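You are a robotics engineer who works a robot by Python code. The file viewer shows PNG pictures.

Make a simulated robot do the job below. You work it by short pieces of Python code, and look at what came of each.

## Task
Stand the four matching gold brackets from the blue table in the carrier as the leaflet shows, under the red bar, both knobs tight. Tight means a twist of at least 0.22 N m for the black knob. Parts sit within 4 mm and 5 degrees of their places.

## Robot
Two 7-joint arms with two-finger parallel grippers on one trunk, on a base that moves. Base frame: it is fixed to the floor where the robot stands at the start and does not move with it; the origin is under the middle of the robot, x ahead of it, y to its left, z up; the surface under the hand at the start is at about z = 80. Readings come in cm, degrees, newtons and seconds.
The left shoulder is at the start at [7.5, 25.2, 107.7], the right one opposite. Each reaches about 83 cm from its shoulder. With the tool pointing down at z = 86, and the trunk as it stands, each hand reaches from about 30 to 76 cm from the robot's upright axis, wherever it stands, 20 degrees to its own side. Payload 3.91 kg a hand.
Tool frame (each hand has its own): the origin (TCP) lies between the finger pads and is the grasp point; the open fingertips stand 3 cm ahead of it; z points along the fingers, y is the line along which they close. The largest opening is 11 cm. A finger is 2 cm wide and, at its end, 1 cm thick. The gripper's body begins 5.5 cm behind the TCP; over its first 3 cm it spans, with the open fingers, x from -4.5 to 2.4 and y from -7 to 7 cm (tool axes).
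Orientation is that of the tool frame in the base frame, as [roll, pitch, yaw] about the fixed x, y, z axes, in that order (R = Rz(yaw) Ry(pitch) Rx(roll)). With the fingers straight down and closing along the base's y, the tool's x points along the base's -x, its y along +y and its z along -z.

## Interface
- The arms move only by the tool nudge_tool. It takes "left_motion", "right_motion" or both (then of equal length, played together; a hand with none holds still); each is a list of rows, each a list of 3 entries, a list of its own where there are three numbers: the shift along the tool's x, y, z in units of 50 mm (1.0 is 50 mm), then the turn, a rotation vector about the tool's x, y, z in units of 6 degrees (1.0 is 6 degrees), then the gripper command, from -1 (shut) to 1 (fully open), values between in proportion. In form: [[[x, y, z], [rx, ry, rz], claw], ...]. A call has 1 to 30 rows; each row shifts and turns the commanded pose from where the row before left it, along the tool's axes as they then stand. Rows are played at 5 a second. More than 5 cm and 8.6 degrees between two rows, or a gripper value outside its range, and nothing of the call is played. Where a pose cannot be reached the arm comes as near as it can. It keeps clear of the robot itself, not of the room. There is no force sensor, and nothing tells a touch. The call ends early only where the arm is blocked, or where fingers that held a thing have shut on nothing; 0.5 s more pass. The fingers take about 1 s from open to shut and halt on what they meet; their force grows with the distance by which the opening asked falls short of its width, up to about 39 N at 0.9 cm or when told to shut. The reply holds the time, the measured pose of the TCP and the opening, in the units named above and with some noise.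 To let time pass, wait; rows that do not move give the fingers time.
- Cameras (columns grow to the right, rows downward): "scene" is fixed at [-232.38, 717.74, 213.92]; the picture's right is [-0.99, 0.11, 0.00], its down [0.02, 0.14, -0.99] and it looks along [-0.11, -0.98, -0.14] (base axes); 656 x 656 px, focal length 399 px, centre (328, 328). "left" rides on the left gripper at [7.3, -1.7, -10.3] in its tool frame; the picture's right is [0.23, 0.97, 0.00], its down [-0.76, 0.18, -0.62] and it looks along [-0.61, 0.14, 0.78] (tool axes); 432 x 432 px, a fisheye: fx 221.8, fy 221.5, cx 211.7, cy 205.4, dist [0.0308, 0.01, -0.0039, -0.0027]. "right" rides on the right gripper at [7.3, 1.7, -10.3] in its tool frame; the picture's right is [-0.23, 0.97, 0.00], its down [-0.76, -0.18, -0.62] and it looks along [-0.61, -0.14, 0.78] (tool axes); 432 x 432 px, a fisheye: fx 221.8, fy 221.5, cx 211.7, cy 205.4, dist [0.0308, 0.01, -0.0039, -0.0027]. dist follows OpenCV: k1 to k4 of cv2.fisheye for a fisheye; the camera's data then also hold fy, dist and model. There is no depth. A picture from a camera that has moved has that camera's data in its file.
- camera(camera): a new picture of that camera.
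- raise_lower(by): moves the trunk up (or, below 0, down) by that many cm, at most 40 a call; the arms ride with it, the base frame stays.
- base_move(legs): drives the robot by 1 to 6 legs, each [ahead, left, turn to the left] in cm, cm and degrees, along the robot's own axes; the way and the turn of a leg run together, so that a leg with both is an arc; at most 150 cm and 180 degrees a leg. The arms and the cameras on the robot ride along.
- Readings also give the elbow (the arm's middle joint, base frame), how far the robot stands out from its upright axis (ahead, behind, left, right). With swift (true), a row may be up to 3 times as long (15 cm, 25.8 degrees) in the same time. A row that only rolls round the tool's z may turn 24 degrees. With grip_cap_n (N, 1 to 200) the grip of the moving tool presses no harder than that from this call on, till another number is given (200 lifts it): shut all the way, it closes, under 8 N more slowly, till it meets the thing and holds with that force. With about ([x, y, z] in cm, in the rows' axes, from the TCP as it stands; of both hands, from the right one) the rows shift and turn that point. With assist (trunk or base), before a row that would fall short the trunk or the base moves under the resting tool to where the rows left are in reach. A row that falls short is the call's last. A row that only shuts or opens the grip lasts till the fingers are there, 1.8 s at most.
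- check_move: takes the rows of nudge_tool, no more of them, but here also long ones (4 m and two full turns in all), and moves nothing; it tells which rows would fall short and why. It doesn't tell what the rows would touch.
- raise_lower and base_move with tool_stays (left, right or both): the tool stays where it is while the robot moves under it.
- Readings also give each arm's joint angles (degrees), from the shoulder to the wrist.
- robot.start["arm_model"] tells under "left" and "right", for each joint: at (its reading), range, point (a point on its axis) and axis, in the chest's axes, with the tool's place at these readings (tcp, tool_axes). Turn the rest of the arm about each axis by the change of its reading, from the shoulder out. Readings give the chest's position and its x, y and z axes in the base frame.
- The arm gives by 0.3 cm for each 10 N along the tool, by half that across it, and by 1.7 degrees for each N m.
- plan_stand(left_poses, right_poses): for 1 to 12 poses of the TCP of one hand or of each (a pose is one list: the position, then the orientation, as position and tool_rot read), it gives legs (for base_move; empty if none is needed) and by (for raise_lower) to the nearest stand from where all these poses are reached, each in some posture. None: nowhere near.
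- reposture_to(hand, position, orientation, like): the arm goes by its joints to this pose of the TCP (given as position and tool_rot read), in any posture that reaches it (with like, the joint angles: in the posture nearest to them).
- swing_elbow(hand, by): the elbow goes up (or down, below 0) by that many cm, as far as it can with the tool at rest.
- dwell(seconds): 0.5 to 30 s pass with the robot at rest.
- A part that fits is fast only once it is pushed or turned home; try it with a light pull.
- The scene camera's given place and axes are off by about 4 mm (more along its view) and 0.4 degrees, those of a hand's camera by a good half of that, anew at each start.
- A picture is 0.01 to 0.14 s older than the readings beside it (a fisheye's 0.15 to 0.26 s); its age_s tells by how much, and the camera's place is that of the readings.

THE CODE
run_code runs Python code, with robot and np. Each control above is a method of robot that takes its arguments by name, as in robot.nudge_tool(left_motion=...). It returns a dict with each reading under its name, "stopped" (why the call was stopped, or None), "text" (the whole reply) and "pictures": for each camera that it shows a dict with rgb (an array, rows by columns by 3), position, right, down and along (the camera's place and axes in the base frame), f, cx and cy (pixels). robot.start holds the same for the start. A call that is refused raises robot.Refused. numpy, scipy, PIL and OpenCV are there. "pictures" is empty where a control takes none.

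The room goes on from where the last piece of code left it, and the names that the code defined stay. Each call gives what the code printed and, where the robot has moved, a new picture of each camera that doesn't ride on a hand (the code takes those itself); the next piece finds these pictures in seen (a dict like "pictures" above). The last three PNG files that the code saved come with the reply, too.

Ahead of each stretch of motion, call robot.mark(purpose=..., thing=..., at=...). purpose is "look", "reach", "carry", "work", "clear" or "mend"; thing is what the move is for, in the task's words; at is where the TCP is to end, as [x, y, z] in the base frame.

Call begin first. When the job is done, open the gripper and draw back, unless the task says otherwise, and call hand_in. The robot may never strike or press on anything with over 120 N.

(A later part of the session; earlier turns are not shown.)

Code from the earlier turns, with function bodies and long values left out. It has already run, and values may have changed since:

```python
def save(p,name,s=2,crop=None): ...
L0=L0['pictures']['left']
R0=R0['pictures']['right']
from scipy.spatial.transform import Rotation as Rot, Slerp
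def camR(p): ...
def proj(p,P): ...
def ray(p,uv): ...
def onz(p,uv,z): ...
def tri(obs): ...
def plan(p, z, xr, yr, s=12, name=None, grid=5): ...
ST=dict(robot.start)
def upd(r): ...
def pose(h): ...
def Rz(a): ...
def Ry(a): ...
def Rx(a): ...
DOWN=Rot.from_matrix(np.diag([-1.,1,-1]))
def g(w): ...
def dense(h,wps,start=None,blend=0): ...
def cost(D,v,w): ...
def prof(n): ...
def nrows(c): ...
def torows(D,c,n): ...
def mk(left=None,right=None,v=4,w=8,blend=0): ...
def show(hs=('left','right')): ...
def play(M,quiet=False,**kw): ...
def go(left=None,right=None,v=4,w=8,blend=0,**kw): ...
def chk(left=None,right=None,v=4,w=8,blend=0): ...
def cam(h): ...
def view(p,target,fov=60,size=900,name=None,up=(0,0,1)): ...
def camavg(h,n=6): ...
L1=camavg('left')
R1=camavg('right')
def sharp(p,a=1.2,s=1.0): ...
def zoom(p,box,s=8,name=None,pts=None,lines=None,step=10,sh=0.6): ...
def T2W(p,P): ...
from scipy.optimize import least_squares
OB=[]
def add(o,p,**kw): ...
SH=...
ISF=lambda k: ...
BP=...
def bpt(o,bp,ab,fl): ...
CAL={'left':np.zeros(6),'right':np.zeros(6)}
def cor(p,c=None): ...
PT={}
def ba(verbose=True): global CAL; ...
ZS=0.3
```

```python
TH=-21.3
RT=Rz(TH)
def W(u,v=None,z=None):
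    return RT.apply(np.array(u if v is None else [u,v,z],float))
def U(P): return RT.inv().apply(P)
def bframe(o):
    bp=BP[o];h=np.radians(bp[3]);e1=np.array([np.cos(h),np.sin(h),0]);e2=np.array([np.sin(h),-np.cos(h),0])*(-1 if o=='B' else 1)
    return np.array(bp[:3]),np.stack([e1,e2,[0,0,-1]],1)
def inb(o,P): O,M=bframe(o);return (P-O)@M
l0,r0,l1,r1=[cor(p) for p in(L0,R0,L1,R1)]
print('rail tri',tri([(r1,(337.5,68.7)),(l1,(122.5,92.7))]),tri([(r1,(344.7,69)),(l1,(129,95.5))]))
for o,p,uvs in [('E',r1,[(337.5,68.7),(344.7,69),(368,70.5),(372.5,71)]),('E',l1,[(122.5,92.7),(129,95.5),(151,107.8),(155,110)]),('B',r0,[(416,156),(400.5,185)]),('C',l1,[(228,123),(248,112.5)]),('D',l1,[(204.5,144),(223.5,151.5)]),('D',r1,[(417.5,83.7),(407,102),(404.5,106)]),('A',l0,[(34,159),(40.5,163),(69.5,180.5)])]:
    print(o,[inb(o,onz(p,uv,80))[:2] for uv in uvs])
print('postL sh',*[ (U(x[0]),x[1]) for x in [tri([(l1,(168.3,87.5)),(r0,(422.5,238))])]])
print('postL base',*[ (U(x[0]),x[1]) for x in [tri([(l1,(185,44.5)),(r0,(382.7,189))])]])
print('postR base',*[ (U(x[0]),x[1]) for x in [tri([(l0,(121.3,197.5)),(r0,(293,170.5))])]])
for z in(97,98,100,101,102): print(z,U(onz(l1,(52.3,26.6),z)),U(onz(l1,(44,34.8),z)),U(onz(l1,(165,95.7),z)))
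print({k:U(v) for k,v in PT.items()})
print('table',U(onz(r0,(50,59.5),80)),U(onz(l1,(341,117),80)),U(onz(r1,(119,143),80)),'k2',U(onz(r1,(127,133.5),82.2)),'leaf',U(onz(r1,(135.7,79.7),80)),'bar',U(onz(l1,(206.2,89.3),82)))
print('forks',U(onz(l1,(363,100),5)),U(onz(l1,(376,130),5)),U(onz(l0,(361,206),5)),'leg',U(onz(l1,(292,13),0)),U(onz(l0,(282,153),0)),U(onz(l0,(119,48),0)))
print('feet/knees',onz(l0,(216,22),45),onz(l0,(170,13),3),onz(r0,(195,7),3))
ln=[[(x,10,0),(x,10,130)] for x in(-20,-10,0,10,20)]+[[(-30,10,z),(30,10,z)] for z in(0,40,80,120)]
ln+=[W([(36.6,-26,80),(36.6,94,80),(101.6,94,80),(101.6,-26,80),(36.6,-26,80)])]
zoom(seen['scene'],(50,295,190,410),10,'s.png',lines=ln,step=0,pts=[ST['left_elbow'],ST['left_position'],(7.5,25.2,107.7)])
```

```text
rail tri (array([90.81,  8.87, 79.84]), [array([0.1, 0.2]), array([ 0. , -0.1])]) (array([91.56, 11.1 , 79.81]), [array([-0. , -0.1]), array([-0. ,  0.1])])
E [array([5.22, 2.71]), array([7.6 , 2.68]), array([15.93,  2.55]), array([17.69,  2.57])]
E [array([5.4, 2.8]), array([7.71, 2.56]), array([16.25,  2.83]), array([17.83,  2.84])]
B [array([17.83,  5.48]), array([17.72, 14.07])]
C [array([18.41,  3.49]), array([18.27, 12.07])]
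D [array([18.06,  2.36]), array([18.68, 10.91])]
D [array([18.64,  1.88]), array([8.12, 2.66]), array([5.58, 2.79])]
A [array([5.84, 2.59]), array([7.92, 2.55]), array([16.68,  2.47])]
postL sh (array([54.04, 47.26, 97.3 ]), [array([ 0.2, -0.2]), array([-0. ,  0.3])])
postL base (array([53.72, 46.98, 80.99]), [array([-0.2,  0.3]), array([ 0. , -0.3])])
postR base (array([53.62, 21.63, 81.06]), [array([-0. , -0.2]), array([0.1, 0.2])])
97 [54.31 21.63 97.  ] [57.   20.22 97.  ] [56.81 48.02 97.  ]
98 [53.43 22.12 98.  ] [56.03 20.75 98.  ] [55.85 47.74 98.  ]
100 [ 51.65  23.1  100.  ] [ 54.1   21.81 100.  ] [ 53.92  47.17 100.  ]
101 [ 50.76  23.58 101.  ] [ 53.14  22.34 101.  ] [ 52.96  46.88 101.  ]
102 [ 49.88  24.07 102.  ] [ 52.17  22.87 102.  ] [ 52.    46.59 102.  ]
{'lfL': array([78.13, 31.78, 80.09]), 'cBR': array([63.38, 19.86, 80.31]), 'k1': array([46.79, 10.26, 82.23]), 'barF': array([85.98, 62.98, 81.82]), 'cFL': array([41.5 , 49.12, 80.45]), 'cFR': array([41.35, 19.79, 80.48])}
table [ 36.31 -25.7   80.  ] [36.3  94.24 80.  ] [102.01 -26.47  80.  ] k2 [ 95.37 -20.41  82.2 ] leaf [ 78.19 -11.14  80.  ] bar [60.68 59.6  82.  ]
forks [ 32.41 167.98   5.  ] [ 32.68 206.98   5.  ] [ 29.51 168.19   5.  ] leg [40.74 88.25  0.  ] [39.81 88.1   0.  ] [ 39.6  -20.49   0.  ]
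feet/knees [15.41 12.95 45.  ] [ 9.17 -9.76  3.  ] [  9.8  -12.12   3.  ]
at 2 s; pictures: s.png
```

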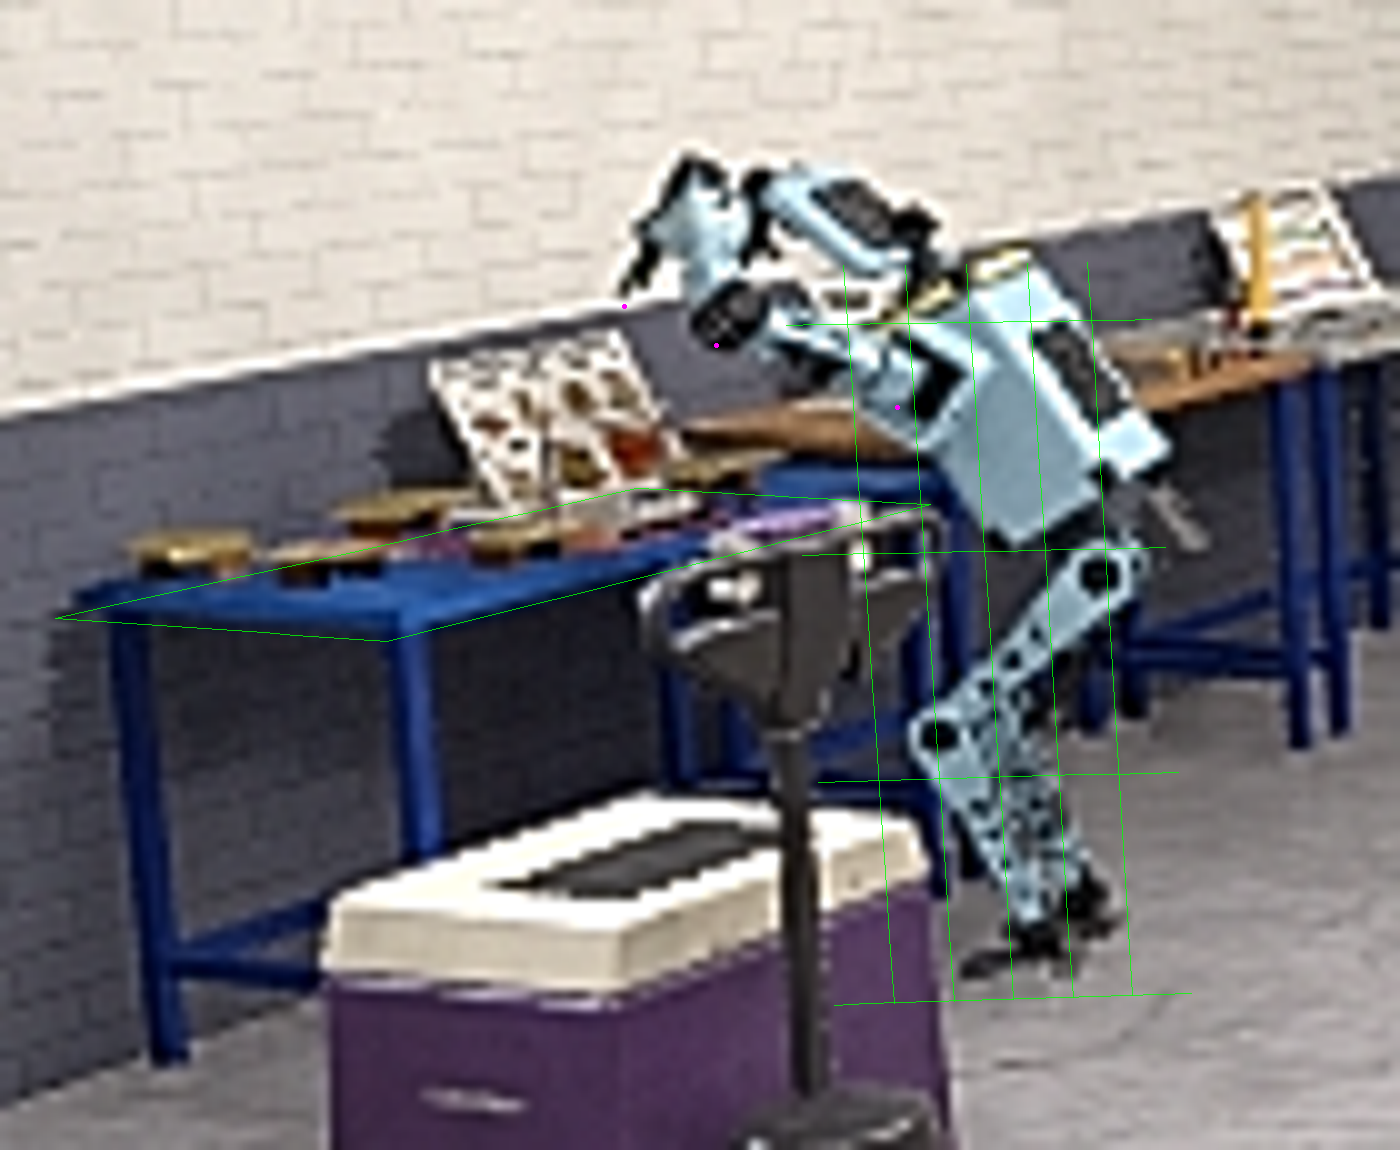

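```python
AM=robot.start['arm_model']
def rodr(a,t):
    K=np.array([[0,-a[2],a[1]],[a[2],0,-a[0]],[-a[1],a[0],0]]);return np.eye(3)+np.sin(t)*K+(1-np.cos(t))*K@K
def chest_now(): return np.array(ST['chest position']),np.array(ST['chest axes']).T
def chest_at(u,v,hd):
    R=Rz(TH+hd);return W(u,v,0)+R.apply([5.38,0,108.75]),R.as_matrix()@np.array(robot.start['chest axes']).T
def fk(h,q,ch):
    m=AM[h];R=ch[1].copy();t=ch[0].copy();P=[];A=[]
    for i in range(7):
        p=np.array(m['point'][i]);a=np.array(m['axis'][i]);a=a/np.linalg.norm(a);P.append(R@p+t);A.append(R@a)
        r=rodr(a,np.radians(q[i]-m['at'][i]));t=t+R@(p-r@p);R=R@r
    return R@np.array(m['tcp'])+t,R@np.array(m['tool_axes']).T,np.array(P),np.array(A)
def ik(h,q,p,R,ch,it=12,null=0.15):
    q=np.array(q,float);rg=np.array(AM[h]['range']);mid=rg.mean(1);hf=(rg[:,1]-rg[:,0])/2;Rm=R.as_matrix()
    for k in range(it):
        t,M,P,A=fk(h,q,ch);e=np.r_[p-t,20*Rot.from_matrix(Rm@M.T).as_rotvec()]
        J=np.vstack([np.cross(A,t-P).T,20*A.T]);x=(q-mid)/hf;free=np.ones(7)
        for _ in range(2):
            Jf=J*free;Ji=Jf.T@np.linalg.inv(Jf@Jf.T+0.5*np.eye(6));dq=np.degrees(Ji@e)
            if k<it-4: dq+=(np.eye(7)-Ji@Jf)@(-x**7*null*20*free)
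            hit=((q+dq>rg[:,1])&(q>=rg[:,1]))|((q+dq<rg[:,0])&(q<=rg[:,0]))
            if not hit.any():break
            free[hit]=0
        q=np.clip(q+dq*min(1,20/(np.abs(dq).max()+1e-9)),rg[:,0],rg[:,1])
    t,M,P,A=fk(h,q,ch);return q,np.linalg.norm(p-t),np.degrees(Rot.from_matrix(Rm@M.T).magnitude()),P
def sim(h,wps,ch,q=None,pr=True):
    q=np.array(ST[h+'_joint angles']) if q is None else q
    t,M,_,_=fk(h,q,ch);st=(t,Rot.from_matrix(M))
    for w in wps:
        P,Q,C=dense(h,[w],st);me=0;mz=999
        for i in list(range(0,len(P),35))+[len(P)-1]:
            q,e1,e2,J=ik(h,q,P[i],Q[i],ch,8);me=max(me,e1+e2/3);mz=min(mz,J[3][2])
        st=(P[-1],Q[-1])
        if pr: print(h[0],'q',q.round(),'err %.1f/%.1f'%(e1+e2/3,me),'elbow',U(J[3]).round(),'wrist',U(J[5]).round(),'minz %.0f'%mz)
    return q
print(fk('left',ST['left_joint angles'],chest_now())[:2],pose('left')[1].as_matrix())
# grasp in bracket axes (e1,e2,n): TCP at (a,b), fingers along phi, camera on the -e1/-e2 side (side=1)
def grasp(a,b,phi,side=1):
    f=np.radians(phi);z=np.array([np.cos(f),-np.sin(f),0]);x=side*np.array([-np.sin(f),-np.cos(f),0])
    return np.array([a,b,0.12]),Rot.from_matrix(np.stack([x,np.cross(z,x),z],1))
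def mul(A,B): return A[0]+A[1].apply(B[0]),A[1]*B[1]
def inv(A): return -A[1].inv().apply(A[0]),A[1].inv()
def bF(o): O,M=bframe(o);return O,Rot.from_matrix(M)
def tilt(T,th):
    z=T[1].apply([0,0,1]);ax=np.cross(z,[0,0,-1]);ax/=np.linalg.norm(ax);return T[0],Rot.from_rotvec(ax*np.radians(th))*T[1]
def off(T,w=(0,0,0),t=(0,0,0)): return T[0]+W(w)+T[1].apply(t),T[1]
STAND=RT*Rot.from_matrix(np.array([[1,0,0],[0,0,1],[0,-1,0]]).T)
def slotF(i): return W(42.8,34.4+7.3-4.5*i,80.7),STAND
def tp(*obs):
    X,e=tri([(cor(p),uv) for p,uv in obs]);print(U(X),e);return X
print('combs')
tp((L0,(138.8,194.3)),(R0,(326.5,153)));tp((L0,(149.5,200)),(R0,(337.7,156)));tp((L0,(154,202)),(R0,(342,157)));tp((L0,(169.3,210)),(R0,(357.5,161.2)))
tp((L0,(220.8,235.6)),(R0,(399,173.2)),(L1,(189.5,27.8)));tp((L0,(211.6,230.7)),(L1,(179.6,20.7)),(R0,(392.5,171)));tp((L0,(208,229)),(L1,(176.6,18.7)),(R0,(390,170.2)));tp((L0,(193.3,221.8)),(L1,(161,9)),(R0,(377.5,166.8)))
tp((L0,(146,177.6)),(R0,(319,136.5)));tp((L0,(151,170.2)),(R0,(328.5,122.8)));tp((L0,(235,215)),(R0,(403,148.3)),(L1,(207,8.7)))
```

```text
(array([ 47.76,  29.99, 126.09]), array([[-0.84, -0.14,  0.53],
       [-0.12,  0.99,  0.07],
       [-0.53, -0.  , -0.85]])) [[-0.84 -0.14  0.52]
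 [-0.12  0.99  0.07]
 [-0.53 -0.   -0.85]]
combs
[47.11 24.59 85.11] [array([-0. , -0.1]), array([0. , 0.1])]
[47.15 27.01 85.15] [array([-0., -0.]), array([0., 0.])]
[47.15 28.01 85.09] [array([0. , 0.1]), array([-0. , -0.1])]
[47.06 31.52 85.34] [array([0. , 0.3]), array([-0.1, -0.3])]
[47.27 44.5  85.01] [array([-0. , -0.3]), array([ 0.1, -0. ]), array([-0.1,  0.2])]
[47.12 41.9  85.17] [array([-0.1,  0.1]), array([-0. ,  0.1]), array([-0. , -0.3])]
[47.16 41.09 85.11] [array([0.4, 0.2]), array([-0.3, -0. ]), array([-0.2, -0.2])]
[47.24 37.32 85.05] [array([0. , 0.2]), array([ 0. , -0.1]), array([-0.1, -0.1])]
[45.72 24.44 80.9 ] [array([0., 0.]), array([-0., -0.])]
[42.46 24.46 82.48] [array([-0. , -0.3]), array([0.1, 0.3])]
[42.36 44.78 82.52] [array([-0.5, -0.1]), array([ 0.2, -0.3]), array([0.2, 0.3])]
at 2 s; pictures: none, as the robot has not moved
```

```python
for stn in [(5,50,0),(10,50,0),(12,45,0)]:
  for phi in (90,70):
    print(stn,phi);ch=chest_at(*stn)
    G=grasp(10.8,15.3,phi);T=tilt(mul(bF('C'),G),18);I=mul(slotF(0),G)
    q=sim('left',[off(T,(0,0,2),(0,0,-9)),T,off(T,(0,0,14)),off(I,(0,8,24)),off(I,(0,0,7)),I],ch)
for stn in [(20,66,-10),(20,60,-10)]:
  for phi in (90,100):
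    print(stn,phi);ch=chest_at(*stn)
    G=grasp(11,15.3,phi);T=tilt(mul(bF('D'),G),5);I=mul(slotF(1),G)
    q2=sim('left',[off(T,(0,0,2),(0,0,-7)),T,off(T,(0,0,14)),off(I,(0,8,24)),off(I,(0,0,7)),I],ch,q)
```

```text
(5, 50, 0) 90
l q [  97.   91. -100.  144.  -23.  -51.   13.] err 2.5/5.9 elbow [ 14. 109. 106.] wrist [31. 86. 95.] minz 106
l q [ 96.  76. -97. 130. -18. -53.  12.] err 0.0/2.5 elbow [ 22. 107. 103.] wrist [39. 84. 91.] minz 103
l q [112.  83. -86. 139.  15. -55. -10.] err 0.0/0.0 elbow [ 19. 108. 107.] wrist [ 39.  84. 105.] minz 103
l q [ 155.    3.  -83.   62.  117. -112.   66.] err 0.0/0.0 elbow [ 40.  74. 126.] wrist [ 54.  50. 139.] minz 107
l q [142.  -3. -92.  72. 110. -94.  75.] err 0.0/0.0 elbow [ 43.  70. 119.] wrist [ 54.  42. 122.] minz 119
l q [135.  -2. -95.  77. 105. -88.  78.] err 0.0/0.0 elbow [ 44.  71. 115.] wrist [ 54.  42. 115.] minz 115
(5, 50, 0) 70
l q [ 120.  103. -115.  136.  -20.  -13.    5.] err 0.0/2.1 elbow [  7. 108. 107.] wrist [32. 93. 96.] minz 107
l q [ 120.   81. -122.  123.  -37.  -24.   27.] err 0.0/0.0 elbow [ 20. 108. 106.] wrist [40. 90. 91.] minz 106
l q [ 137.   89. -111.  132.   33.  -24.  -33.] err 0.0/0.0 elbow [ 15. 108. 108.] wrist [ 40.  90. 105.] minz 106
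l q [ 154.    9.  -79.   80.  101. -105.   74.] err 0.0/0.0 elbow [ 40.  77. 126.] wrist [ 47.  50. 138.] minz 107
l q [142.  -0. -90.  88.  91. -90.  88.] err 0.0/0.0 elbow [ 43.  72. 119.] wrist [ 47.  42. 121.] minz 119
l q [136.   0. -95.  92.  85. -85.  92.] err 0.0/0.0 elbow [ 44.  72. 116.] wrist [ 47.  42. 114.] minz 116
(10, 50, 0) 90
l q [ 116.  100. -127.  144.  -45.  -42.   24.] err 6.5/10.4 elbow [ 13. 108. 106.] wrist [32. 88. 92.] minz 106
l q [ 111.   81. -119.  138.  -25.  -58.   17.] err 0.0/6.5 elbow [ 25. 108. 105.] wrist [39. 84. 91.] minz 105
l q [122.  90. -97. 144.  17. -50. -10.] err 2.5/2.5 elbow [ 20. 108. 107.] wrist [ 40.  85. 105.] minz 105
l q [ 157.    7.  -82.   75.  123. -109.   76.] err 0.0/3.9 elbow [ 44.  77. 127.] wrist [ 54.  50. 139.] minz 107
l q [143.  -1. -90.  84. 112. -92.  85.] err 0.0/0.0 elbow [ 48.  72. 120.] wrist [ 54.  42. 122.] minz 120
l q [137.  -0. -95.  88. 106. -86.  87.] err 0.0/0.0 elbow [ 49.  72. 116.] wrist [ 54.  42. 115.] minz 116
(10, 50, 0) 70
l q [ 129.  115. -125.  142.    3.   -9.  -26.] err 0.0/5.3 elbow [  5. 106. 104.] wrist [32. 93. 96.] minz 104
l q [ 139.   88. -144.  131.  -41.  -26.   25.] err 0.0/0.0 elbow [ 20. 108. 106.] wrist [40. 90. 91.] minz 102
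l q [ 127.   98. -101.  140.   34.  -25.  -35.] err 0.0/0.0 elbow [ 15. 109. 107.] wrist [ 40.  90. 105.] minz 106
l q [ 156.   11.  -77.   90.  105. -105.   83.] err 0.0/3.1 elbow [ 44.  78. 127.] wrist [ 47.  50. 138.] minz 107
l q [144.   0. -89.  97.  93. -91.  97.] err 0.0/0.0 elbow [ 48.  72. 121.] wrist [ 47.  42. 121.] minz 121
l q [138.   0. -95. 101.  86. -86. 101.] err 0.0/0.0 elbow [ 49.  72. 117.] wrist [ 47.  42. 114.] minz 117
(12, 45, 0) 90
l q [ 146.  130. -140.  144.    5.  -18.  -35.] err 4.4/9.3 elbow [ 2. 97. 97.] wrist [31. 88. 94.] minz 97
l q [ 136.   93. -144.  137.  -30.  -45.   17.] err 0.0/4.4 elbow [ 20. 104. 105.] wrist [39. 84. 91.] minz 97
l q [ 129.  103. -103.  144.   21.  -40.  -19.] err 1.7/1.7 elbow [ 15. 103. 106.] wrist [ 40.  85. 105.] minz 105
l q [ 158.   17.  -82.   86.  125. -109.   78.] err 0.0/4.7 elbow [ 45.  77. 128.] wrist [ 54.  50. 139.] minz 107
l q [144.   9. -90.  97. 112. -91.  88.] err 0.0/0.0 elbow [ 50.  72. 120.] wrist [ 54.  42. 122.] minz 120
l q [137.   9. -94. 101. 105. -85.  91.] err 0.0/0.0 elbow [ 51.  72. 117.] wrist [ 54.  42. 115.] minz 117
(12, 45, 0) 70
l q [ 116.  120. -114.  137.   27.    4.  -48.] err 0.0/4.1 elbow [  5. 100. 108.] wrist [32. 93. 96.] minz 107
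l q [ 148.  104. -147.  128.  -34.   -9.   12.] err 0.0/0.0 elbow [ 14. 103. 103.] wrist [40. 90. 91.] minz 101
l q [ 84. 109. -66. 137.  13.  -8. -11.] err 0.0/0.0 elbow [ 13. 103. 114.] wrist [ 40.  90. 105.] minz 103
l q [ 155.   19.  -74.   99.  107. -108.   85.] err 0.0/3.9 elbow [ 46.  78. 127.] wrist [ 47.  50. 138.] minz 101
l q [144.   9. -88. 109.  93. -92. 100.] err 0.0/0.0 elbow [ 50.  72. 121.] wrist [ 47.  42. 121.] minz 121
l q [138.   8. -94. 113.  86. -87. 105.] err 0.0/0.0 elbow [ 51.  72. 117.] wrist [ 47.  42. 114.] minz 117
(20, 66, -10) 90
l q [ 82.  47. -32.  37. -41.  91.  -6.] err 0.0/0.0 elbow [ 55. 109.  94.] wrist [ 85. 117.  90.] minz 93
l q [ 79.  42. -34.  43. -42.  82.  -6.] err 0.0/0.0 elbow [ 55. 107.  92.] wrist [ 86. 110.  87.] minz 92
l q [ 86.  51. -34.  60. -41.  77.  12.] err 0.0/0.0 elbow [ 55. 110.  97.] wrist [ 86. 110. 101.] minz 92
l q [ 108.  -23.  -25.   85. -164.  115.  172.] err 45.5/45.5 elbow [ 58.  70. 103.] wrist [ 62.  55. 130.] minz 90
l q [  71.  -23.  -32.  104. -164.  115.  172.] err 41.7/45.6 elbow [49. 72. 86.] wrist [ 60.  56. 110.] minz 86
l q [  61.  -23.  -31.  104. -164.  115.  172.] err 39.1/41.7 elbow [46. 72. 83.] wrist [ 61.  57. 105.] minz 83
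(20, 66, -10) 100
l q [ 63.  48. -11.  60. -49.  76.   5.] err 0.0/0.0 elbow [ 50. 111.  90.] wrist [ 80. 116.  90.] minz 89
l q [ 66.  41. -16.  59. -53.  70.   3.] err 0.0/0.0 elbow [ 52. 108.  88.] wrist [ 82. 109.  87.] minz 88
l q [ 74.  49. -17.  72. -54.  66.  22.] err 0.0/0.0 elbow [ 53. 111.  93.] wrist [ 82. 109. 101.] minz 88
l q [ 163.  -23. -102.    2.  -52.  115.  172.] err 40.1/46.9 elbow [ 51.  70. 127.] wrist [ 70.  56. 147.] minz 91
l q [ 132.  -23. -147.    2.    8.  115.  172.] err 43.5/43.5 elbow [ 58.  70. 111.] wrist [ 84.  54. 117.] minz 111
l q [ 122.  -23. -147.    2.    6.  115.  172.] err 43.1/43.5 elbow [ 58.  70. 106.] wrist [ 85.  54. 108.] minz 106
(20, 60, -10) 90
l q [100.  41. -41.   2. -46. 110. -17.] err 1.7/1.7 elbow [ 60.  99. 100.] wrist [ 84. 116.  90.] minz 95
l q [ 88.  41. -36.  22. -44.  96. -13.] err 0.0/1.7 elbow [ 58. 100.  95.] wrist [ 86. 110.  87.] minz 95
l q [ 90.  52. -34.  48. -40.  87.   8.] err 0.0/0.0 elbow [ 55. 105.  98.] wrist [ 86. 110. 101.] minz 95
l q [  91.  -23.  -19.  107. -164.  115.  172.] err 44.8/44.8 elbow [56. 65. 95.] wrist [ 61.  57. 125.] minz 88
l q [  61.  -23.  -27.  114. -164.  115.  172.] err 39.3/44.8 elbow [46. 67. 83.] wrist [ 60.  55. 108.] minz 83
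l q [  52.  -23.  -26.  114. -164.  115.  172.] err 36.2/39.3 elbow [42. 67. 80.] wrist [ 60.  56. 103.] minz 80
(20, 60, -10) 100
l q [ 69.  49.  -9.  46. -52.  87.   0.] err 0.0/0.0 elbow [ 51. 105.  92.] wrist [ 80. 116.  90.] minz 89
l q [ 69.  43. -12.  48. -54.  80.  -0.] err 0.0/0.0 elbow [ 53. 102.  90.] wrist [ 82. 109.  87.] minz 90
l q [ 75.  50. -13.  63. -53.  76.  19.] err 0.0/0.0 elbow [ 53. 105.  94.] wrist [ 82. 109. 101.] minz 90
l q [ 100.  -23.  -19.   93. -164.  115.  172.] err 48.0/48.0 elbow [58. 65. 99.] wrist [ 64.  54. 127.] minz 89
l q [  62.  -23.  -27.  111. -164.  115.  172.] err 41.2/48.2 elbow [46. 67. 83.] wrist [ 61.  54. 107.] minz 83
l q [  52.  -23.  -26.  111. -164.  115.  172.] err 37.8/41.2 elbow [42. 67. 81.] wrist [ 61.  55. 102.] minz 81
at 2 s; pictures: none, as the robot has not moved
```

```python
def leg(u,v,hd):
    x,y,h=ST['robot x, y, heading'];d=Rz(-h).apply(W(u,v,0)-[x,y,0])[:2];dt=TH+hd-h;t=np.radians(dt)+1e-9
    V=np.array([[np.sin(t),np.cos(t)-1],[1-np.cos(t),np.sin(t)]])/t;a=np.linalg.solve(V,d);return [float(a[0]),float(a[1]),float(dt)]
def stand():
    x,y,h=ST['robot x, y, heading'];return np.r_[U([x,y,0])[:2],h-TH]
def after(h,u,v,hd):
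    x,y,h0=ST['robot x, y, heading'];return (W(u,v,0)+Rz(TH+hd-h0).apply(pose(h)[0]-[x,y,0])).tolist()
robot.mark(purpose='reach',thing='first gold bracket',at=after('left',3,50,0))
r=upd(robot.base_move(legs=[leg(3,50,0)]));print(r['text']);print(stand())
L2=camavg('left');R2=camavg('right')
OUT=['P0','P1','P2','P3','P4','P5','P6','P7','P8','P0']
def outline(o): return [bpt(o,BP[o],SH[k],ISF(k)) for k in OUT]
zoom(L2,(20,0,330,200),5,'l.png',lines=[outline(o) for o in 'BCDE'],pts=list(PT.values()))
zoom(R2,(60,0,432,220),4,'r.png',lines=[outline(o) for o in 'ABCDE'],pts=list(PT.values()))
```

```text
time: 6.8
left_position: [75.67, 56.52, 126.14]
left_tool_rot: [-179.8, 32.0, 167.5]
left_grip_width: 11.01
left_joint angles: [155.6, 49.6, -70.2, 99.1, 92.4, -114.4, 56.6]
left_elbow: [62.52, 81.6, 121.86]
right_position: [64.92, 10.67, 119.96]
right_tool_rot: [-179.8, 35.0, 144.4]
right_grip_width: 10.99
right_joint angles: [153.4, 32.0, -82.4, 97.2, -94.6, 104.5, -103.4]
right_elbow: [36.32, -3.76, 123.72]
trunk travel left (down, up): [-34.0, 17.4]
robot x, y, heading: [20.49, 45.46, -20.7]
stands out: [58.1, 30.9, 56.4, 47.1]
chest position: [25.73, 43.31, 108.67]
chest axes: [[0.7986, -0.3023, -0.5205], [0.3536, 0.9354, -0.0007], [0.4871, -0.1835, 0.8539]]
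[ 2.58 49.8   0.6 ]
at 7 s; pictures: scene, l.png, r.png
```

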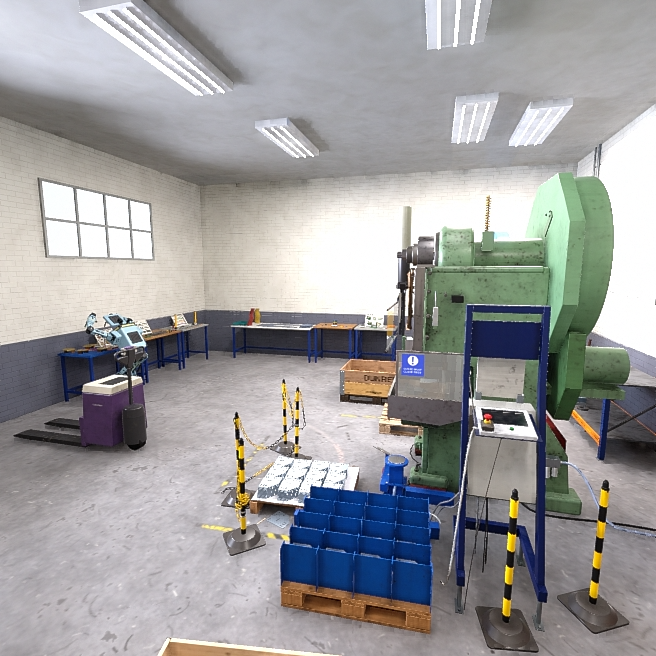

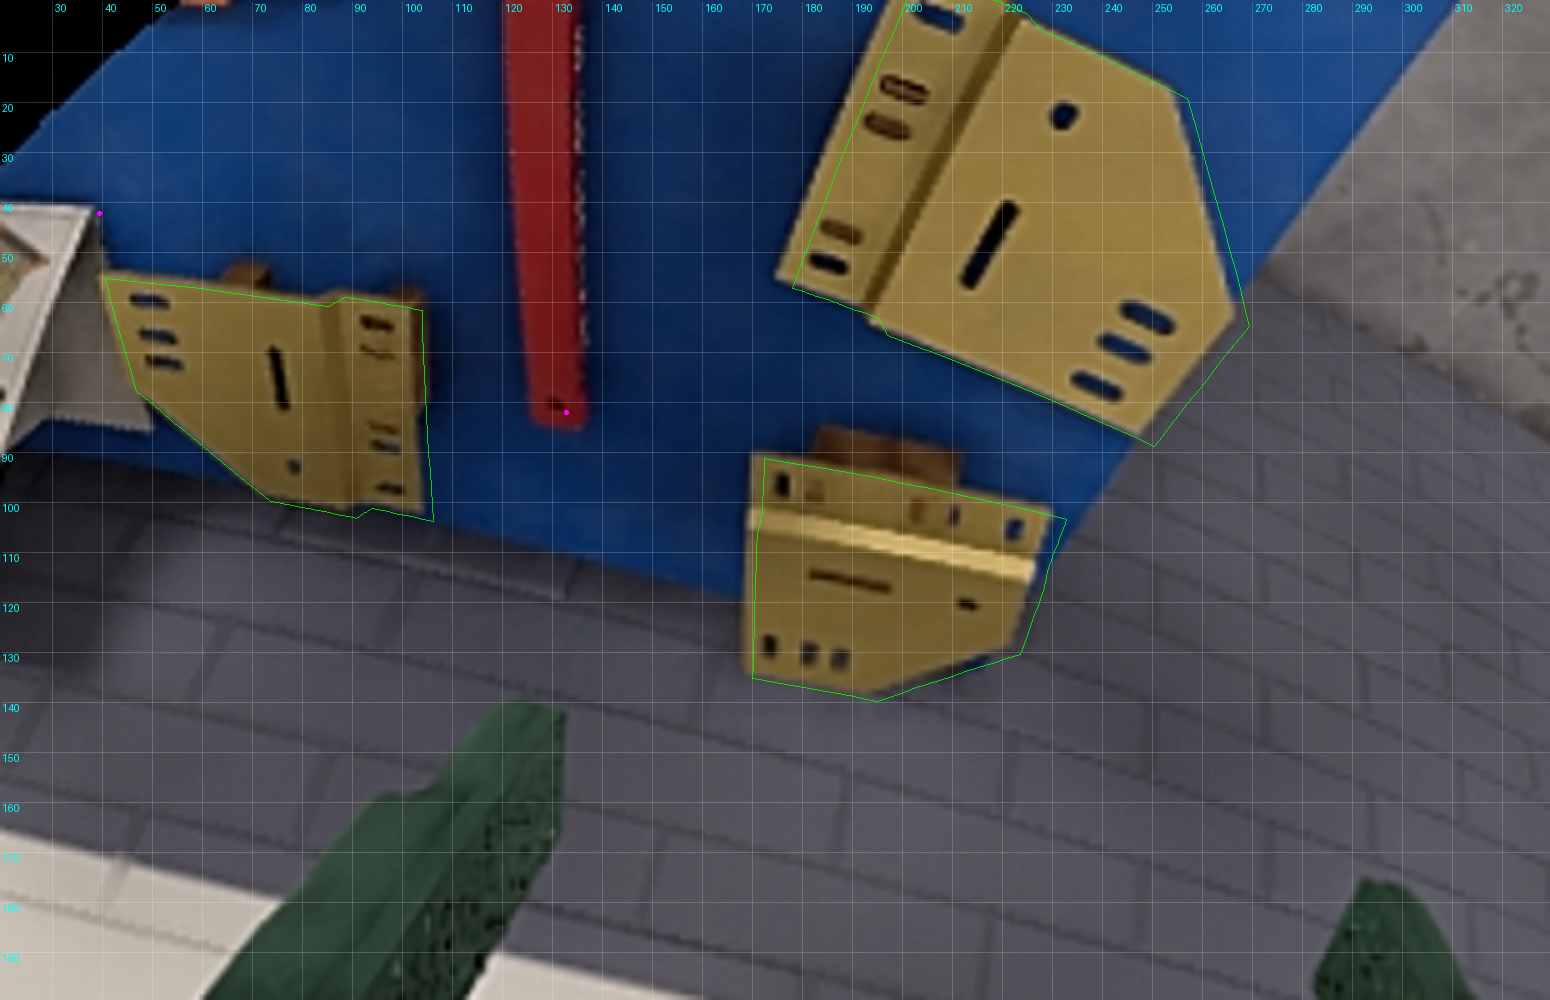

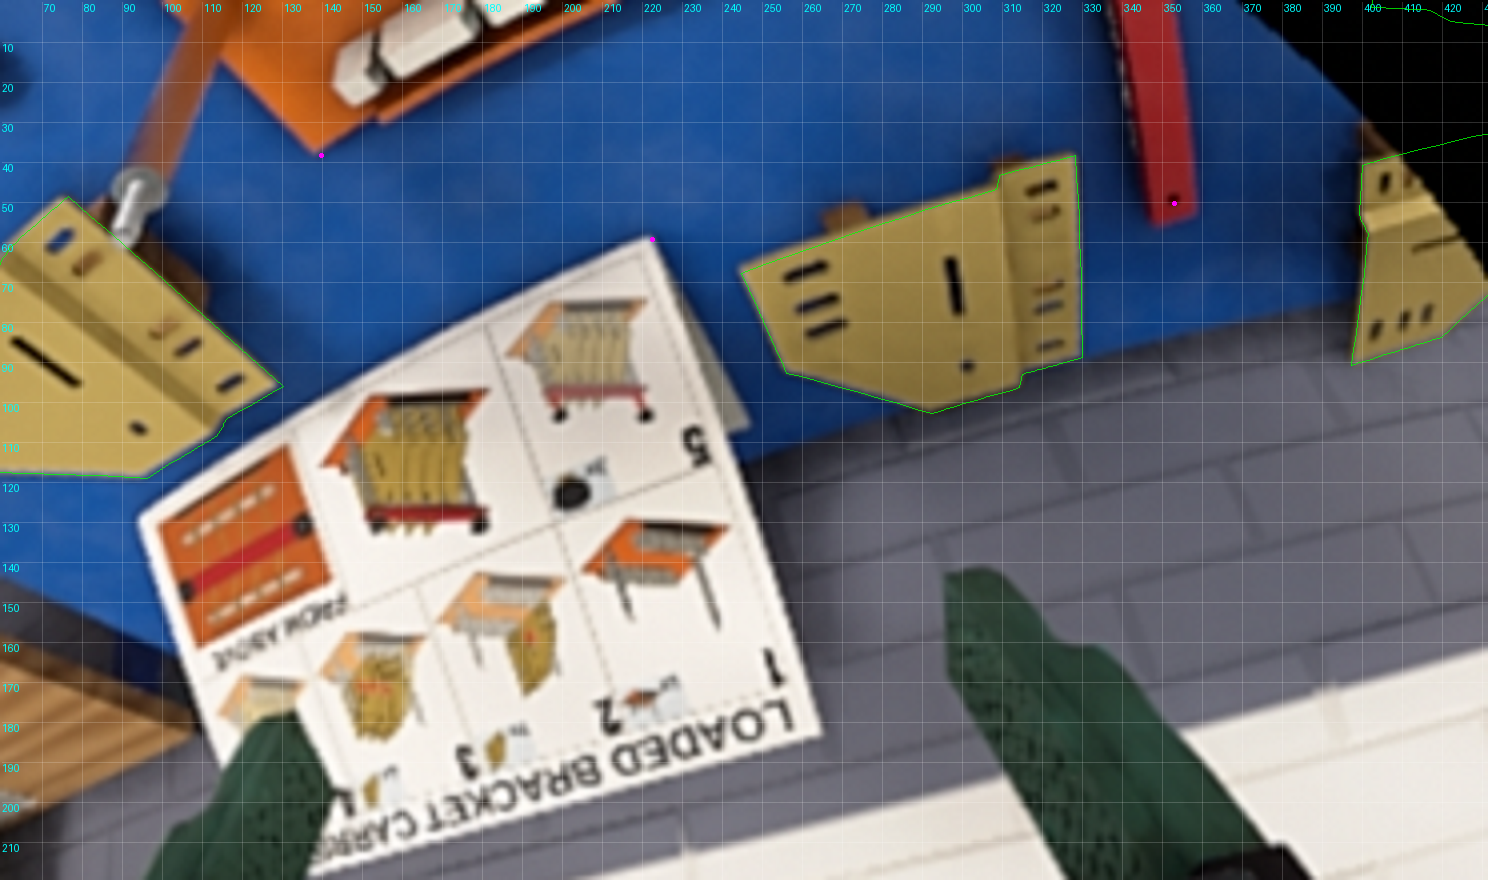

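```python
add('C',L2,P0=(247.7,86.5),P8=(266.8,62.2),P7=(254.5,17),P3=(174.6,54.6),P1=(193.3,64),P2=(191.7,60.8),h1=(238.9,76.8),h2=(244.4,69.2),h3=(248.9,63),sl=(217.4,48.5),ro=(232.2,22.6),f1=(185.4,52.3),f2=(187.8,46),f3=(197,24.8),f4=(200.4,17.5),f5=(207.2,3))
add('D',L2,P3=(169.9,90),P4=(230,101.6),P0=(168,133.8),h1=(173.4,128.8),h2=(181.3,130.3),h3=(187.5,131.4),sl=(189.6,115.7),ro=(212.8,120.4),f1=(175.9,96.5),f5=(222.2,105.3))
add('E',L2,h1=(49.4,59.6),h2=(51.2,66.7),h3=(52.4,72),sl=(75.3,75.3),ro=(78.2,92.9),f1=(94.9,64.3),f5=(97.5,97.3),P0=(39.8,53.5))
add('pt',L2,barF=(130.6,80.4),lfL=(38.3,40.7))
add('E',R2,P0=(244,65.7),h1=(260.9,67.2),h2=(263.8,75.3),h3=(266,81.4),sl=(297.8,71),ro=(301.2,90.8),f1=(319.8,46.4),f4=(321.6,76.1),f5=(321.9,85.6),P3=(328,37.6))
add('A',R2,f1=(74.5,59.6),f4=(106.4,86.2),f5=(117,95.4),ro=(94,106.5),sl=(70.8,90),P4=(129.3,95.8),P3=(75,48))
add('D',R2,h1=(403.3,81.8),h2=(410.5,79.6),h3=(416,77.8),f1=(405.7,45))
add('pt',R2,cBR=(138,37.7),lfL=(222,58.3),barF=(352.6,49.3),tipR=(90.5,58),shR=(94.3,47.3),lfR=(93.7,128.7),lfTL=(265.3,183))
add('pt',R1,lfR=(135.7,79.7))
add('pt',L1,tipR=(44,34.8),shR=(52.3,26.6),shL=(168.3,87.5),lfTL=(57,165.5));add('pt',R0,shL=(422.5,238))
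def cor(p,c=None,d=None):
    if p.get('cor'): p=p['cor']
    c=(c or CAL)[p['hand']]+(d if d is not None else p.get('d',np.zeros(6)));M=camR(p);q=dict(p);q['position']=p['position']+M@c[:3];M=M@Rot.from_rotvec(np.radians(c[3:])).as_matrix()
    q['right'],q['down'],q['along']=M.T;q['cor']=p;return q
def ba(verbose=True,ps_=0.06,rs_=0.1):
    global CAL
    for k in {k for o,k,p,uv in OB if o=='pt'}:
        if k not in PT: PT[k]=tri([(cor(p),uv) for o,kk,p,uv in OB if o=='pt' and kk==k])[0]
    ks=list(SH);bs=list(BP);ps=list(PT);grp={}
    for ob in OB: grp.setdefault(id(ob[2]),[]).append(ob)
    Gs=list(grp.values())
    def un(x):
        c={'left':x[:6],'right':x[6:12]};i=12
        sh=dict(zip(ks,x[i:i+2*len(ks)].reshape(-1,2)));i+=2*len(ks)
        bp=dict(zip(bs,x[i:i+5*len(bs)].reshape(-1,5)));i+=5*len(bs)
        pt=dict(zip(ps,x[i:i+3*len(ps)].reshape(-1,3)));i+=3*len(ps)
        return c,sh,bp,pt,x[i:].reshape(-1,6)
    def res(x):
        c,sh,bp,pt,ds=un(x);r=[]
        for G,d in zip(Gs,ds):
            X=np.array([pt[k] if o=='pt' else bpt(o,bp[o],sh[k],ISF(k)) for o,k,p,uv in G])
            r.append((proj(cor(G[0][2],c,d),X)-np.array([ob[3] for ob in G])).ravel()/0.3)
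        r.append(x[:12]/0.22);r.append((ds/np.repeat([ps_,rs_],3)).ravel())
        r.append(np.array([*sh['P0'],sh['P3'][1],sh['P1'][1],sh['P2'][1],sh['P8'][0],sh['P4'][0]-sh['P3'][0],sh['P5'][0]-sh['P2'][0],sh['P6'][0]-sh['P1'][0],sh['P4'][1]-sh['P7'][1],sh['P5'][1]-sh['P7'][1],sh['P6'][1]-sh['P7'][1]])/0.02)
        r.append(np.array([bp[o][2]-bp['A'][2] for o in bs])/ZS)
        return np.concatenate(r)
    x0=np.concatenate([CAL['left'],CAL['right'],np.ravel([SH[k] for k in ks]),np.ravel([BP[k] for k in bs]),np.ravel([PT[k] for k in ps]),np.zeros(6*len(Gs))])
    s=least_squares(res,x0,loss='soft_l1',f_scale=2);c,sh,bp,pt,ds=un(s.x);CAL=c;SH.update(sh);BP.update(bp);PT.update(pt)
    for G,d in zip(Gs,ds): G[0][2]['d']=d
    e=s.fun[:2*len(OB)].reshape(-1,2)*.3;print('rms',np.sqrt((e**2).mean()),CAL);print(ds)
    for ob,ee in zip([ob for G in Gs for ob in G],e):
        if np.abs(ee).max()>1.0: print('bad',ob[0],ob[1],ob[3],ee)
    if verbose: print(SH)
    print({o:np.r_[U(b[:3]),b[3]-TH,b[4]] for o,b in BP.items()});print({k:U(v) for k,v in PT.items()})
ZS=0.05;ba()
print(L2['position'],T2W(L2,[7.3,-1.7,-10.3]),L1['position'],T2W(L1,[7.3,-1.7,-10.3]))
view(sharp(R2,1.3),R2['position']+ray(R2,(185,140))*40,50,1400,'r.png');
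```

```text
rms 0.2850778620439068 {'left': array([ 0.33,  0.03, -0.13, -0.05,  0.02, -0.12]), 'right': array([ 0.06, -0.06, -0.04,  0.02, -0.11,  0.03])}
[[ 0.    0.02 -0.03 -0.02 -0.   -0.08]
 [-0.01 -0.04 -0.02  0.14 -0.18  0.1 ]
 [-0.    0.02  0.01 -0.    0.01 -0.05]
 [ 0.02 -0.06 -0.    0.07 -0.09  0.05]
 [ 0.    0.04 -0.01 -0.08  0.09 -0.03]
 [ 0.01  0.02  0.05 -0.11  0.13 -0.01]]
bad A P6 [199.  243.8] [-1.03  0.19]
bad D P2 [194.5 153.3] [-0.71  1.  ]
bad D P8 [194.5 177. ] [1.45 0.1 ]
{'P0': array([ 0.01, -0.01]), 'P1': array([14.23, -0.  ]), 'P2': array([14.85,  0.  ]), 'P3': array([19.2 ,  0.01]), 'P4': array([19.2 , 16.83]), 'P5': array([14.86, 16.83]), 'P6': array([14.24, 16.82]), 'P7': array([ 7.97, 16.83]), 'P8': array([-0.01,  8.67]), 'h1': array([3.23, 1.77]), 'h2': array([3.23, 4.4 ]), 'h3': array([3.22, 6.47]), 'sl': array([11.03,  6.38]), 'ro': array([11.01, 13.61]), 'f1': array([17.12,  1.83]), 'f2': array([17.14,  3.69]), 'f3': array([17.13,  9.59]), 'f4': array([17.11, 11.45]), 'f5': array([17.09, 15.06])}
{'A': array([53.78, -7.84, 85.84, 86.63,  0.99]), 'B': array([ 37.68,  71.22,  86.  , -89.53,   1.34]), 'C': array([ 71.89,  92.56,  85.79, -92.88,   1.04]), 'D': array([101.44,  77.94,  85.81, 189.92,   1.03]), 'E': array([77.91, 35.87, 85.81, 90.04,  1.02])}
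{'lfL': array([77.65, 31.85, 80.35]), 'cBR': array([62.93, 19.97, 80.72]), 'k1': array([46.59, 10.46, 82.52]), 'barF': array([85.32, 62.68, 82.23]), 'cFL': array([41.24, 49.05, 80.84]), 'cFR': array([41.17, 19.93, 80.79]), 'lfTL': array([ 91.91,  31.97, 106.93]), 'tipR': array([ 53.6 ,  22.06, 100.24]), 'lfR': array([ 77.61, -10.67,  80.26]), 'shR': array([53.68, 21.88, 97.48]), 'shL': array([53.7 , 47.2 , 97.53])}
[ 64.01  57.44 131.08] [ 63.93  57.42 131.01] [ 36.45  26.73 131.02] [ 36.52  26.63 130.92]
at 7 s; pictures: r.png
```

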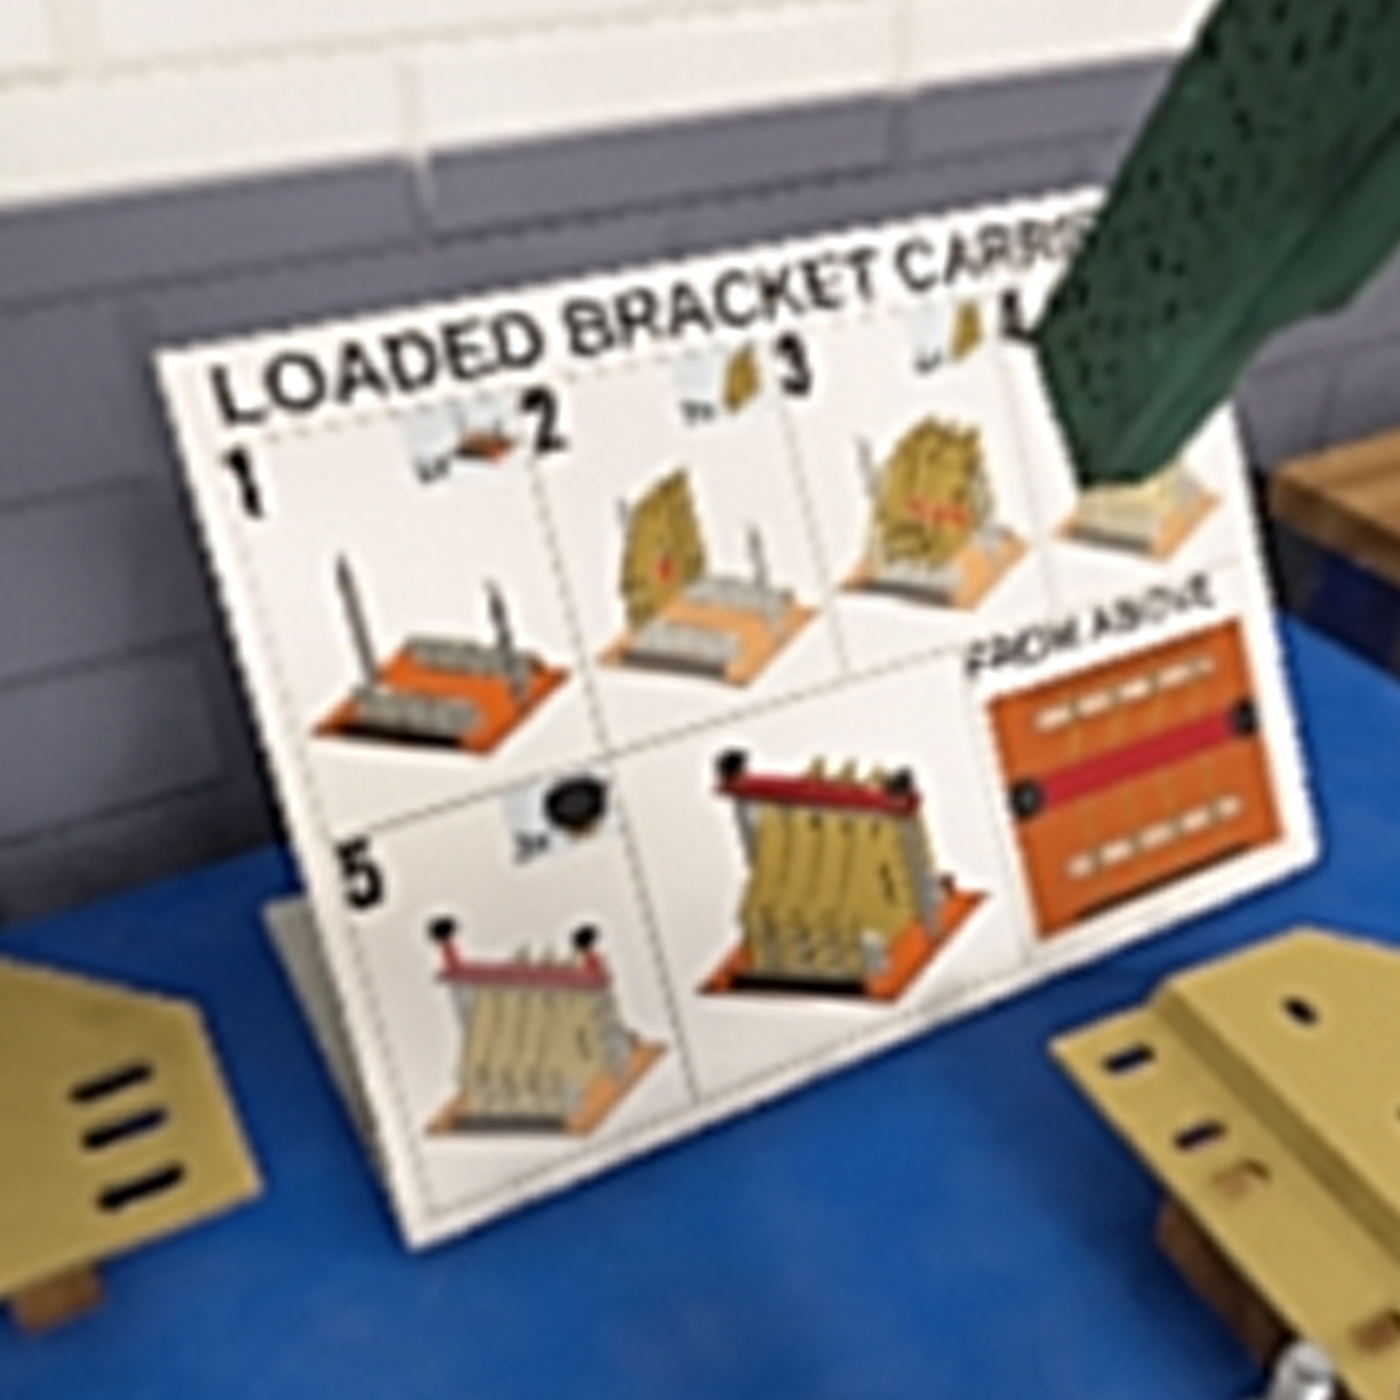

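```python
ch=chest_now()
G=grasp(10.7,15.5,75);TC=tilt(mul(bF('C'),G),18);I=mul(slotF(0),G)
pre=off(TC,(0,0,0.3),(0,0,-8.5));pre=(pre[0]+[0,0,-1.5],pre[1])
print(U(TC[0]),U(pre[0]))
wl=[(*off(pre,(0,0,8)),g(6)),(*pre,g(5))]
q=sim('left',wl+[TC,off(TC,(2,0,12)),off(I,(0,8,25)),off(I,(0,0,8)),I],ch)
chk(wl,blend=6)
def iks(h,T,ch,n=30,seed=0):
    rg=np.array(AM[h]['range']);rs=np.random.RandomState(seed);out=[]
    for i in range(n):
        q0=np.array([rs.uniform(40,150),rs.uniform(10,80),rs.uniform(-100,-20),rs.uniform(50,120),rs.uniform(-150,150),rs.uniform(-100,100),rs.uniform(-150,150)])
        q,e1,e2,J=ik(h,q0,T[0],T[1],ch,40)
        if e1+e2<.2: out.append((np.minimum(q-rg[:,0],rg[:,1]-q).min(),q,U(J[3])))
    out.sort(key=lambda t:-t[0]);return out
OBS=(W(44,10,110),Rz(TH+72)*Ry(-10)*DOWN)
o=iks('right',OBS,ch)
for m,q,e in o[:8]: print(round(m),q.round(),e.round())
q0=np.array(ST['right_joint angles']);q1=[x for x in o if x[1][5]<0][0][1]
for t in np.linspace(0,1,9): print(U(fk('right',q0+(q1-q0)*t,ch)[0]))
```

```text
[55.88 82.66 85.67] [48.18 85.14 87.1 ]
l q [112. 100. -97. 141.   7. -23. -13.] err 0.0/1.4 elbow [  6. 108. 108.] wrist [ 31.  91. 101.] minz 108
l q [ 114.   94. -116.  135.  -31.  -26.   16.] err 0.0/0.0 elbow [  9. 108. 106.] wrist [31. 91. 93.] minz 106
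l q [ 111.   79. -110.  123.  -25.  -29.   17.] err 0.0/0.0 elbow [ 18. 107. 105.] wrist [39. 88. 92.] minz 105
l q [ 130.   82. -107.  127.   20.  -28.  -18.] err 0.0/0.0 elbow [ 17. 108. 108.] wrist [ 41.  88. 104.] minz 105
l q [ 155.    5.  -79.   68.  103. -107.   67.] err 0.0/0.0 elbow [ 37.  75. 126.] wrist [ 49.  50. 140.] minz 108
l q [142.  -2. -89.  79.  96. -91.  80.] err 0.0/0.0 elbow [ 41.  71. 119.] wrist [ 49.  42. 123.] minz 119
l q [135.  -1. -95.  84.  90. -85.  84.] err 0.0/0.0 elbow [ 42.  72. 115.] wrist [ 49.  42. 115.] minz 115
left hand would fall short: row 10, 11, 12, 13, 14, 15, 16, 17 (row 10: joint 4 at its end (1 is at the shoulder); short by 1.8 cm and 6.0 degrees; another posture of the arm reaches the last pose; with assist the robot looks for a place from which the rows are in reach)
23 [ 31. 124.  13. 107. 134. -84. -50.] [ 14.  -3. 127.]
6 [ 155.   76.  -91.  107.  115. -109.  -33.] [ 20.  -7. 114.]
6 [155.  76. -91. 107. -65. 109. 147.] [ 20.  -7. 114.]
6 [155.  76. -90. 107. -65. 109. 147.] [ 20.  -7. 114.]
5 [152.  76. -87. 107. -66. 110. 147.] [ 20.  -7. 113.]
4 [ 148.   76.  -83.  107.  114. -111.  -32.] [ 20.  -7. 113.]
4 [148.  76. -83. 107. -66. 111. 148.] [ 20.  -7. 113.]
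2 [ 138.   75.  -71.  107.  113. -113.  -31.] [ 21.  -7. 112.]
[ 56.62  33.45 119.87]
[ 53.73  37.15 116.31]
[ 52.7   34.51 122.13]
[ 55.86  23.44 128.5 ]
[ 59.39   8.82 129.24]
[ 60.03  -2.22 124.75]
[ 57.5   -5.22 118.27]
[ 52.16  -0.02 112.6 ]
[ 44.  10. 110.]
at 7 s; pictures: scene
```

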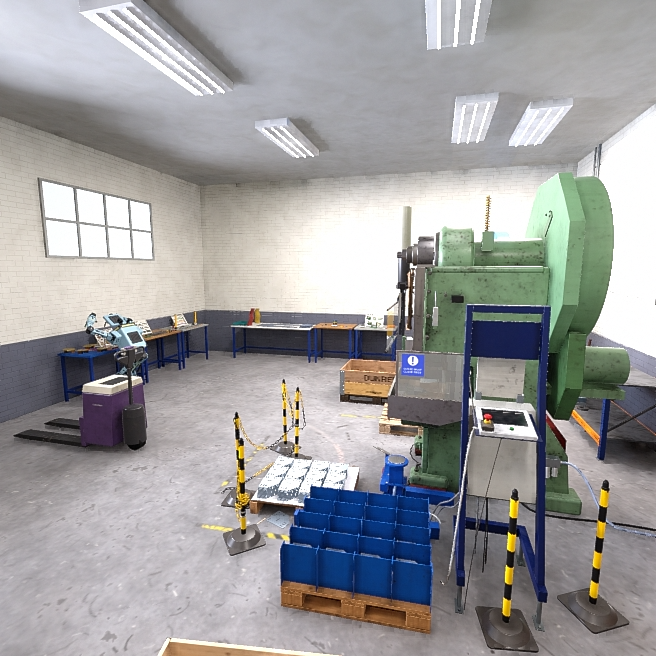

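```python
for phi in (70,65,60):
    G=grasp(10.2,15.4,phi);TC=tilt(mul(bF('C'),G),17);I=mul(slotF(0),G)
    zh=TC[1].apply([0,0,1]);zh[2]=0;zh/=np.linalg.norm(zh)
    pre=(TC[0]-6.8*zh+[0,0,0.6],TC[1])
    wl=[(*off(pre,(1,1,8)),g(6)),(*pre,g(5))]
    print(phi,U(pre[0]));sim('left',wl,ch)
    chk(wl,blend=4)
    chk(wl+[TC,off(TC,(3,0,12)),off(I,(0,10,23)),off(I,(0,0,8)),I],blend=0)
```

```text
70 [49.74 85.79 86.27]
l q [113.  98. -99. 132.  10. -12. -18.] err 0.0/0.0 elbow [  8. 108. 107.] wrist [ 34.  94. 100.] minz 107
l q [ 128.   93. -129.  128.  -45.  -18.   29.] err 0.0/0.0 elbow [ 10. 108. 106.] wrist [33. 93. 92.] minz 106
every row is in reach
left hand would fall short: row 24, 25, 26 (row 24: the arm would meet the other arm; short by 3.5 cm and 0.0 degrees; another posture of the arm reaches the last pose; with assist the robot looks for a place from which the rows are in reach)
65 [49.99 86.33 86.27]
l q [104.  98. -89. 128.  35.  -3. -43.] err 0.0/0.0 elbow [  8. 108. 108.] wrist [ 35.  96. 100.] minz 108
l q [ 146.   95. -145.  125.  -65.   -9.   47.] err 0.0/0.0 elbow [  9. 108. 105.] wrist [34. 95. 92.] minz 104
every row is in reach
left hand would fall short: row 25, 26, 27 (row 25: the arm would meet the other arm; short by 4.8 cm and 0.0 degrees; another posture of the arm reaches the last pose; with assist the robot looks for a place from which the rows are in reach)
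60 [50.29 86.84 86.27]
l q [ 121.   97. -104.  123.  135.   -8. -145.] err 0.0/0.1 elbow [  8. 108. 107.] wrist [ 36.  98. 100.] minz 107
l q [ 153.   97. -147.  122.  153.   -3. -172.] err 1.5/1.5 elbow [  8. 108. 104.] wrist [35. 97. 93.] minz 104
every row is in reach
left hand would fall short: row 11, 12, 13, 14, 15, 16, 17, 18, 19, 20, 21, 22, 23, 24, 25, 26, 27 (row 11: joint 3, 7 at its end (1 is at the shoulder); short by 3.0 cm and 0.0 degrees; another posture of the arm reaches the last pose; with assist the robot looks for a place from which the rows are in reach)
at 7 s; pictures: scene
```

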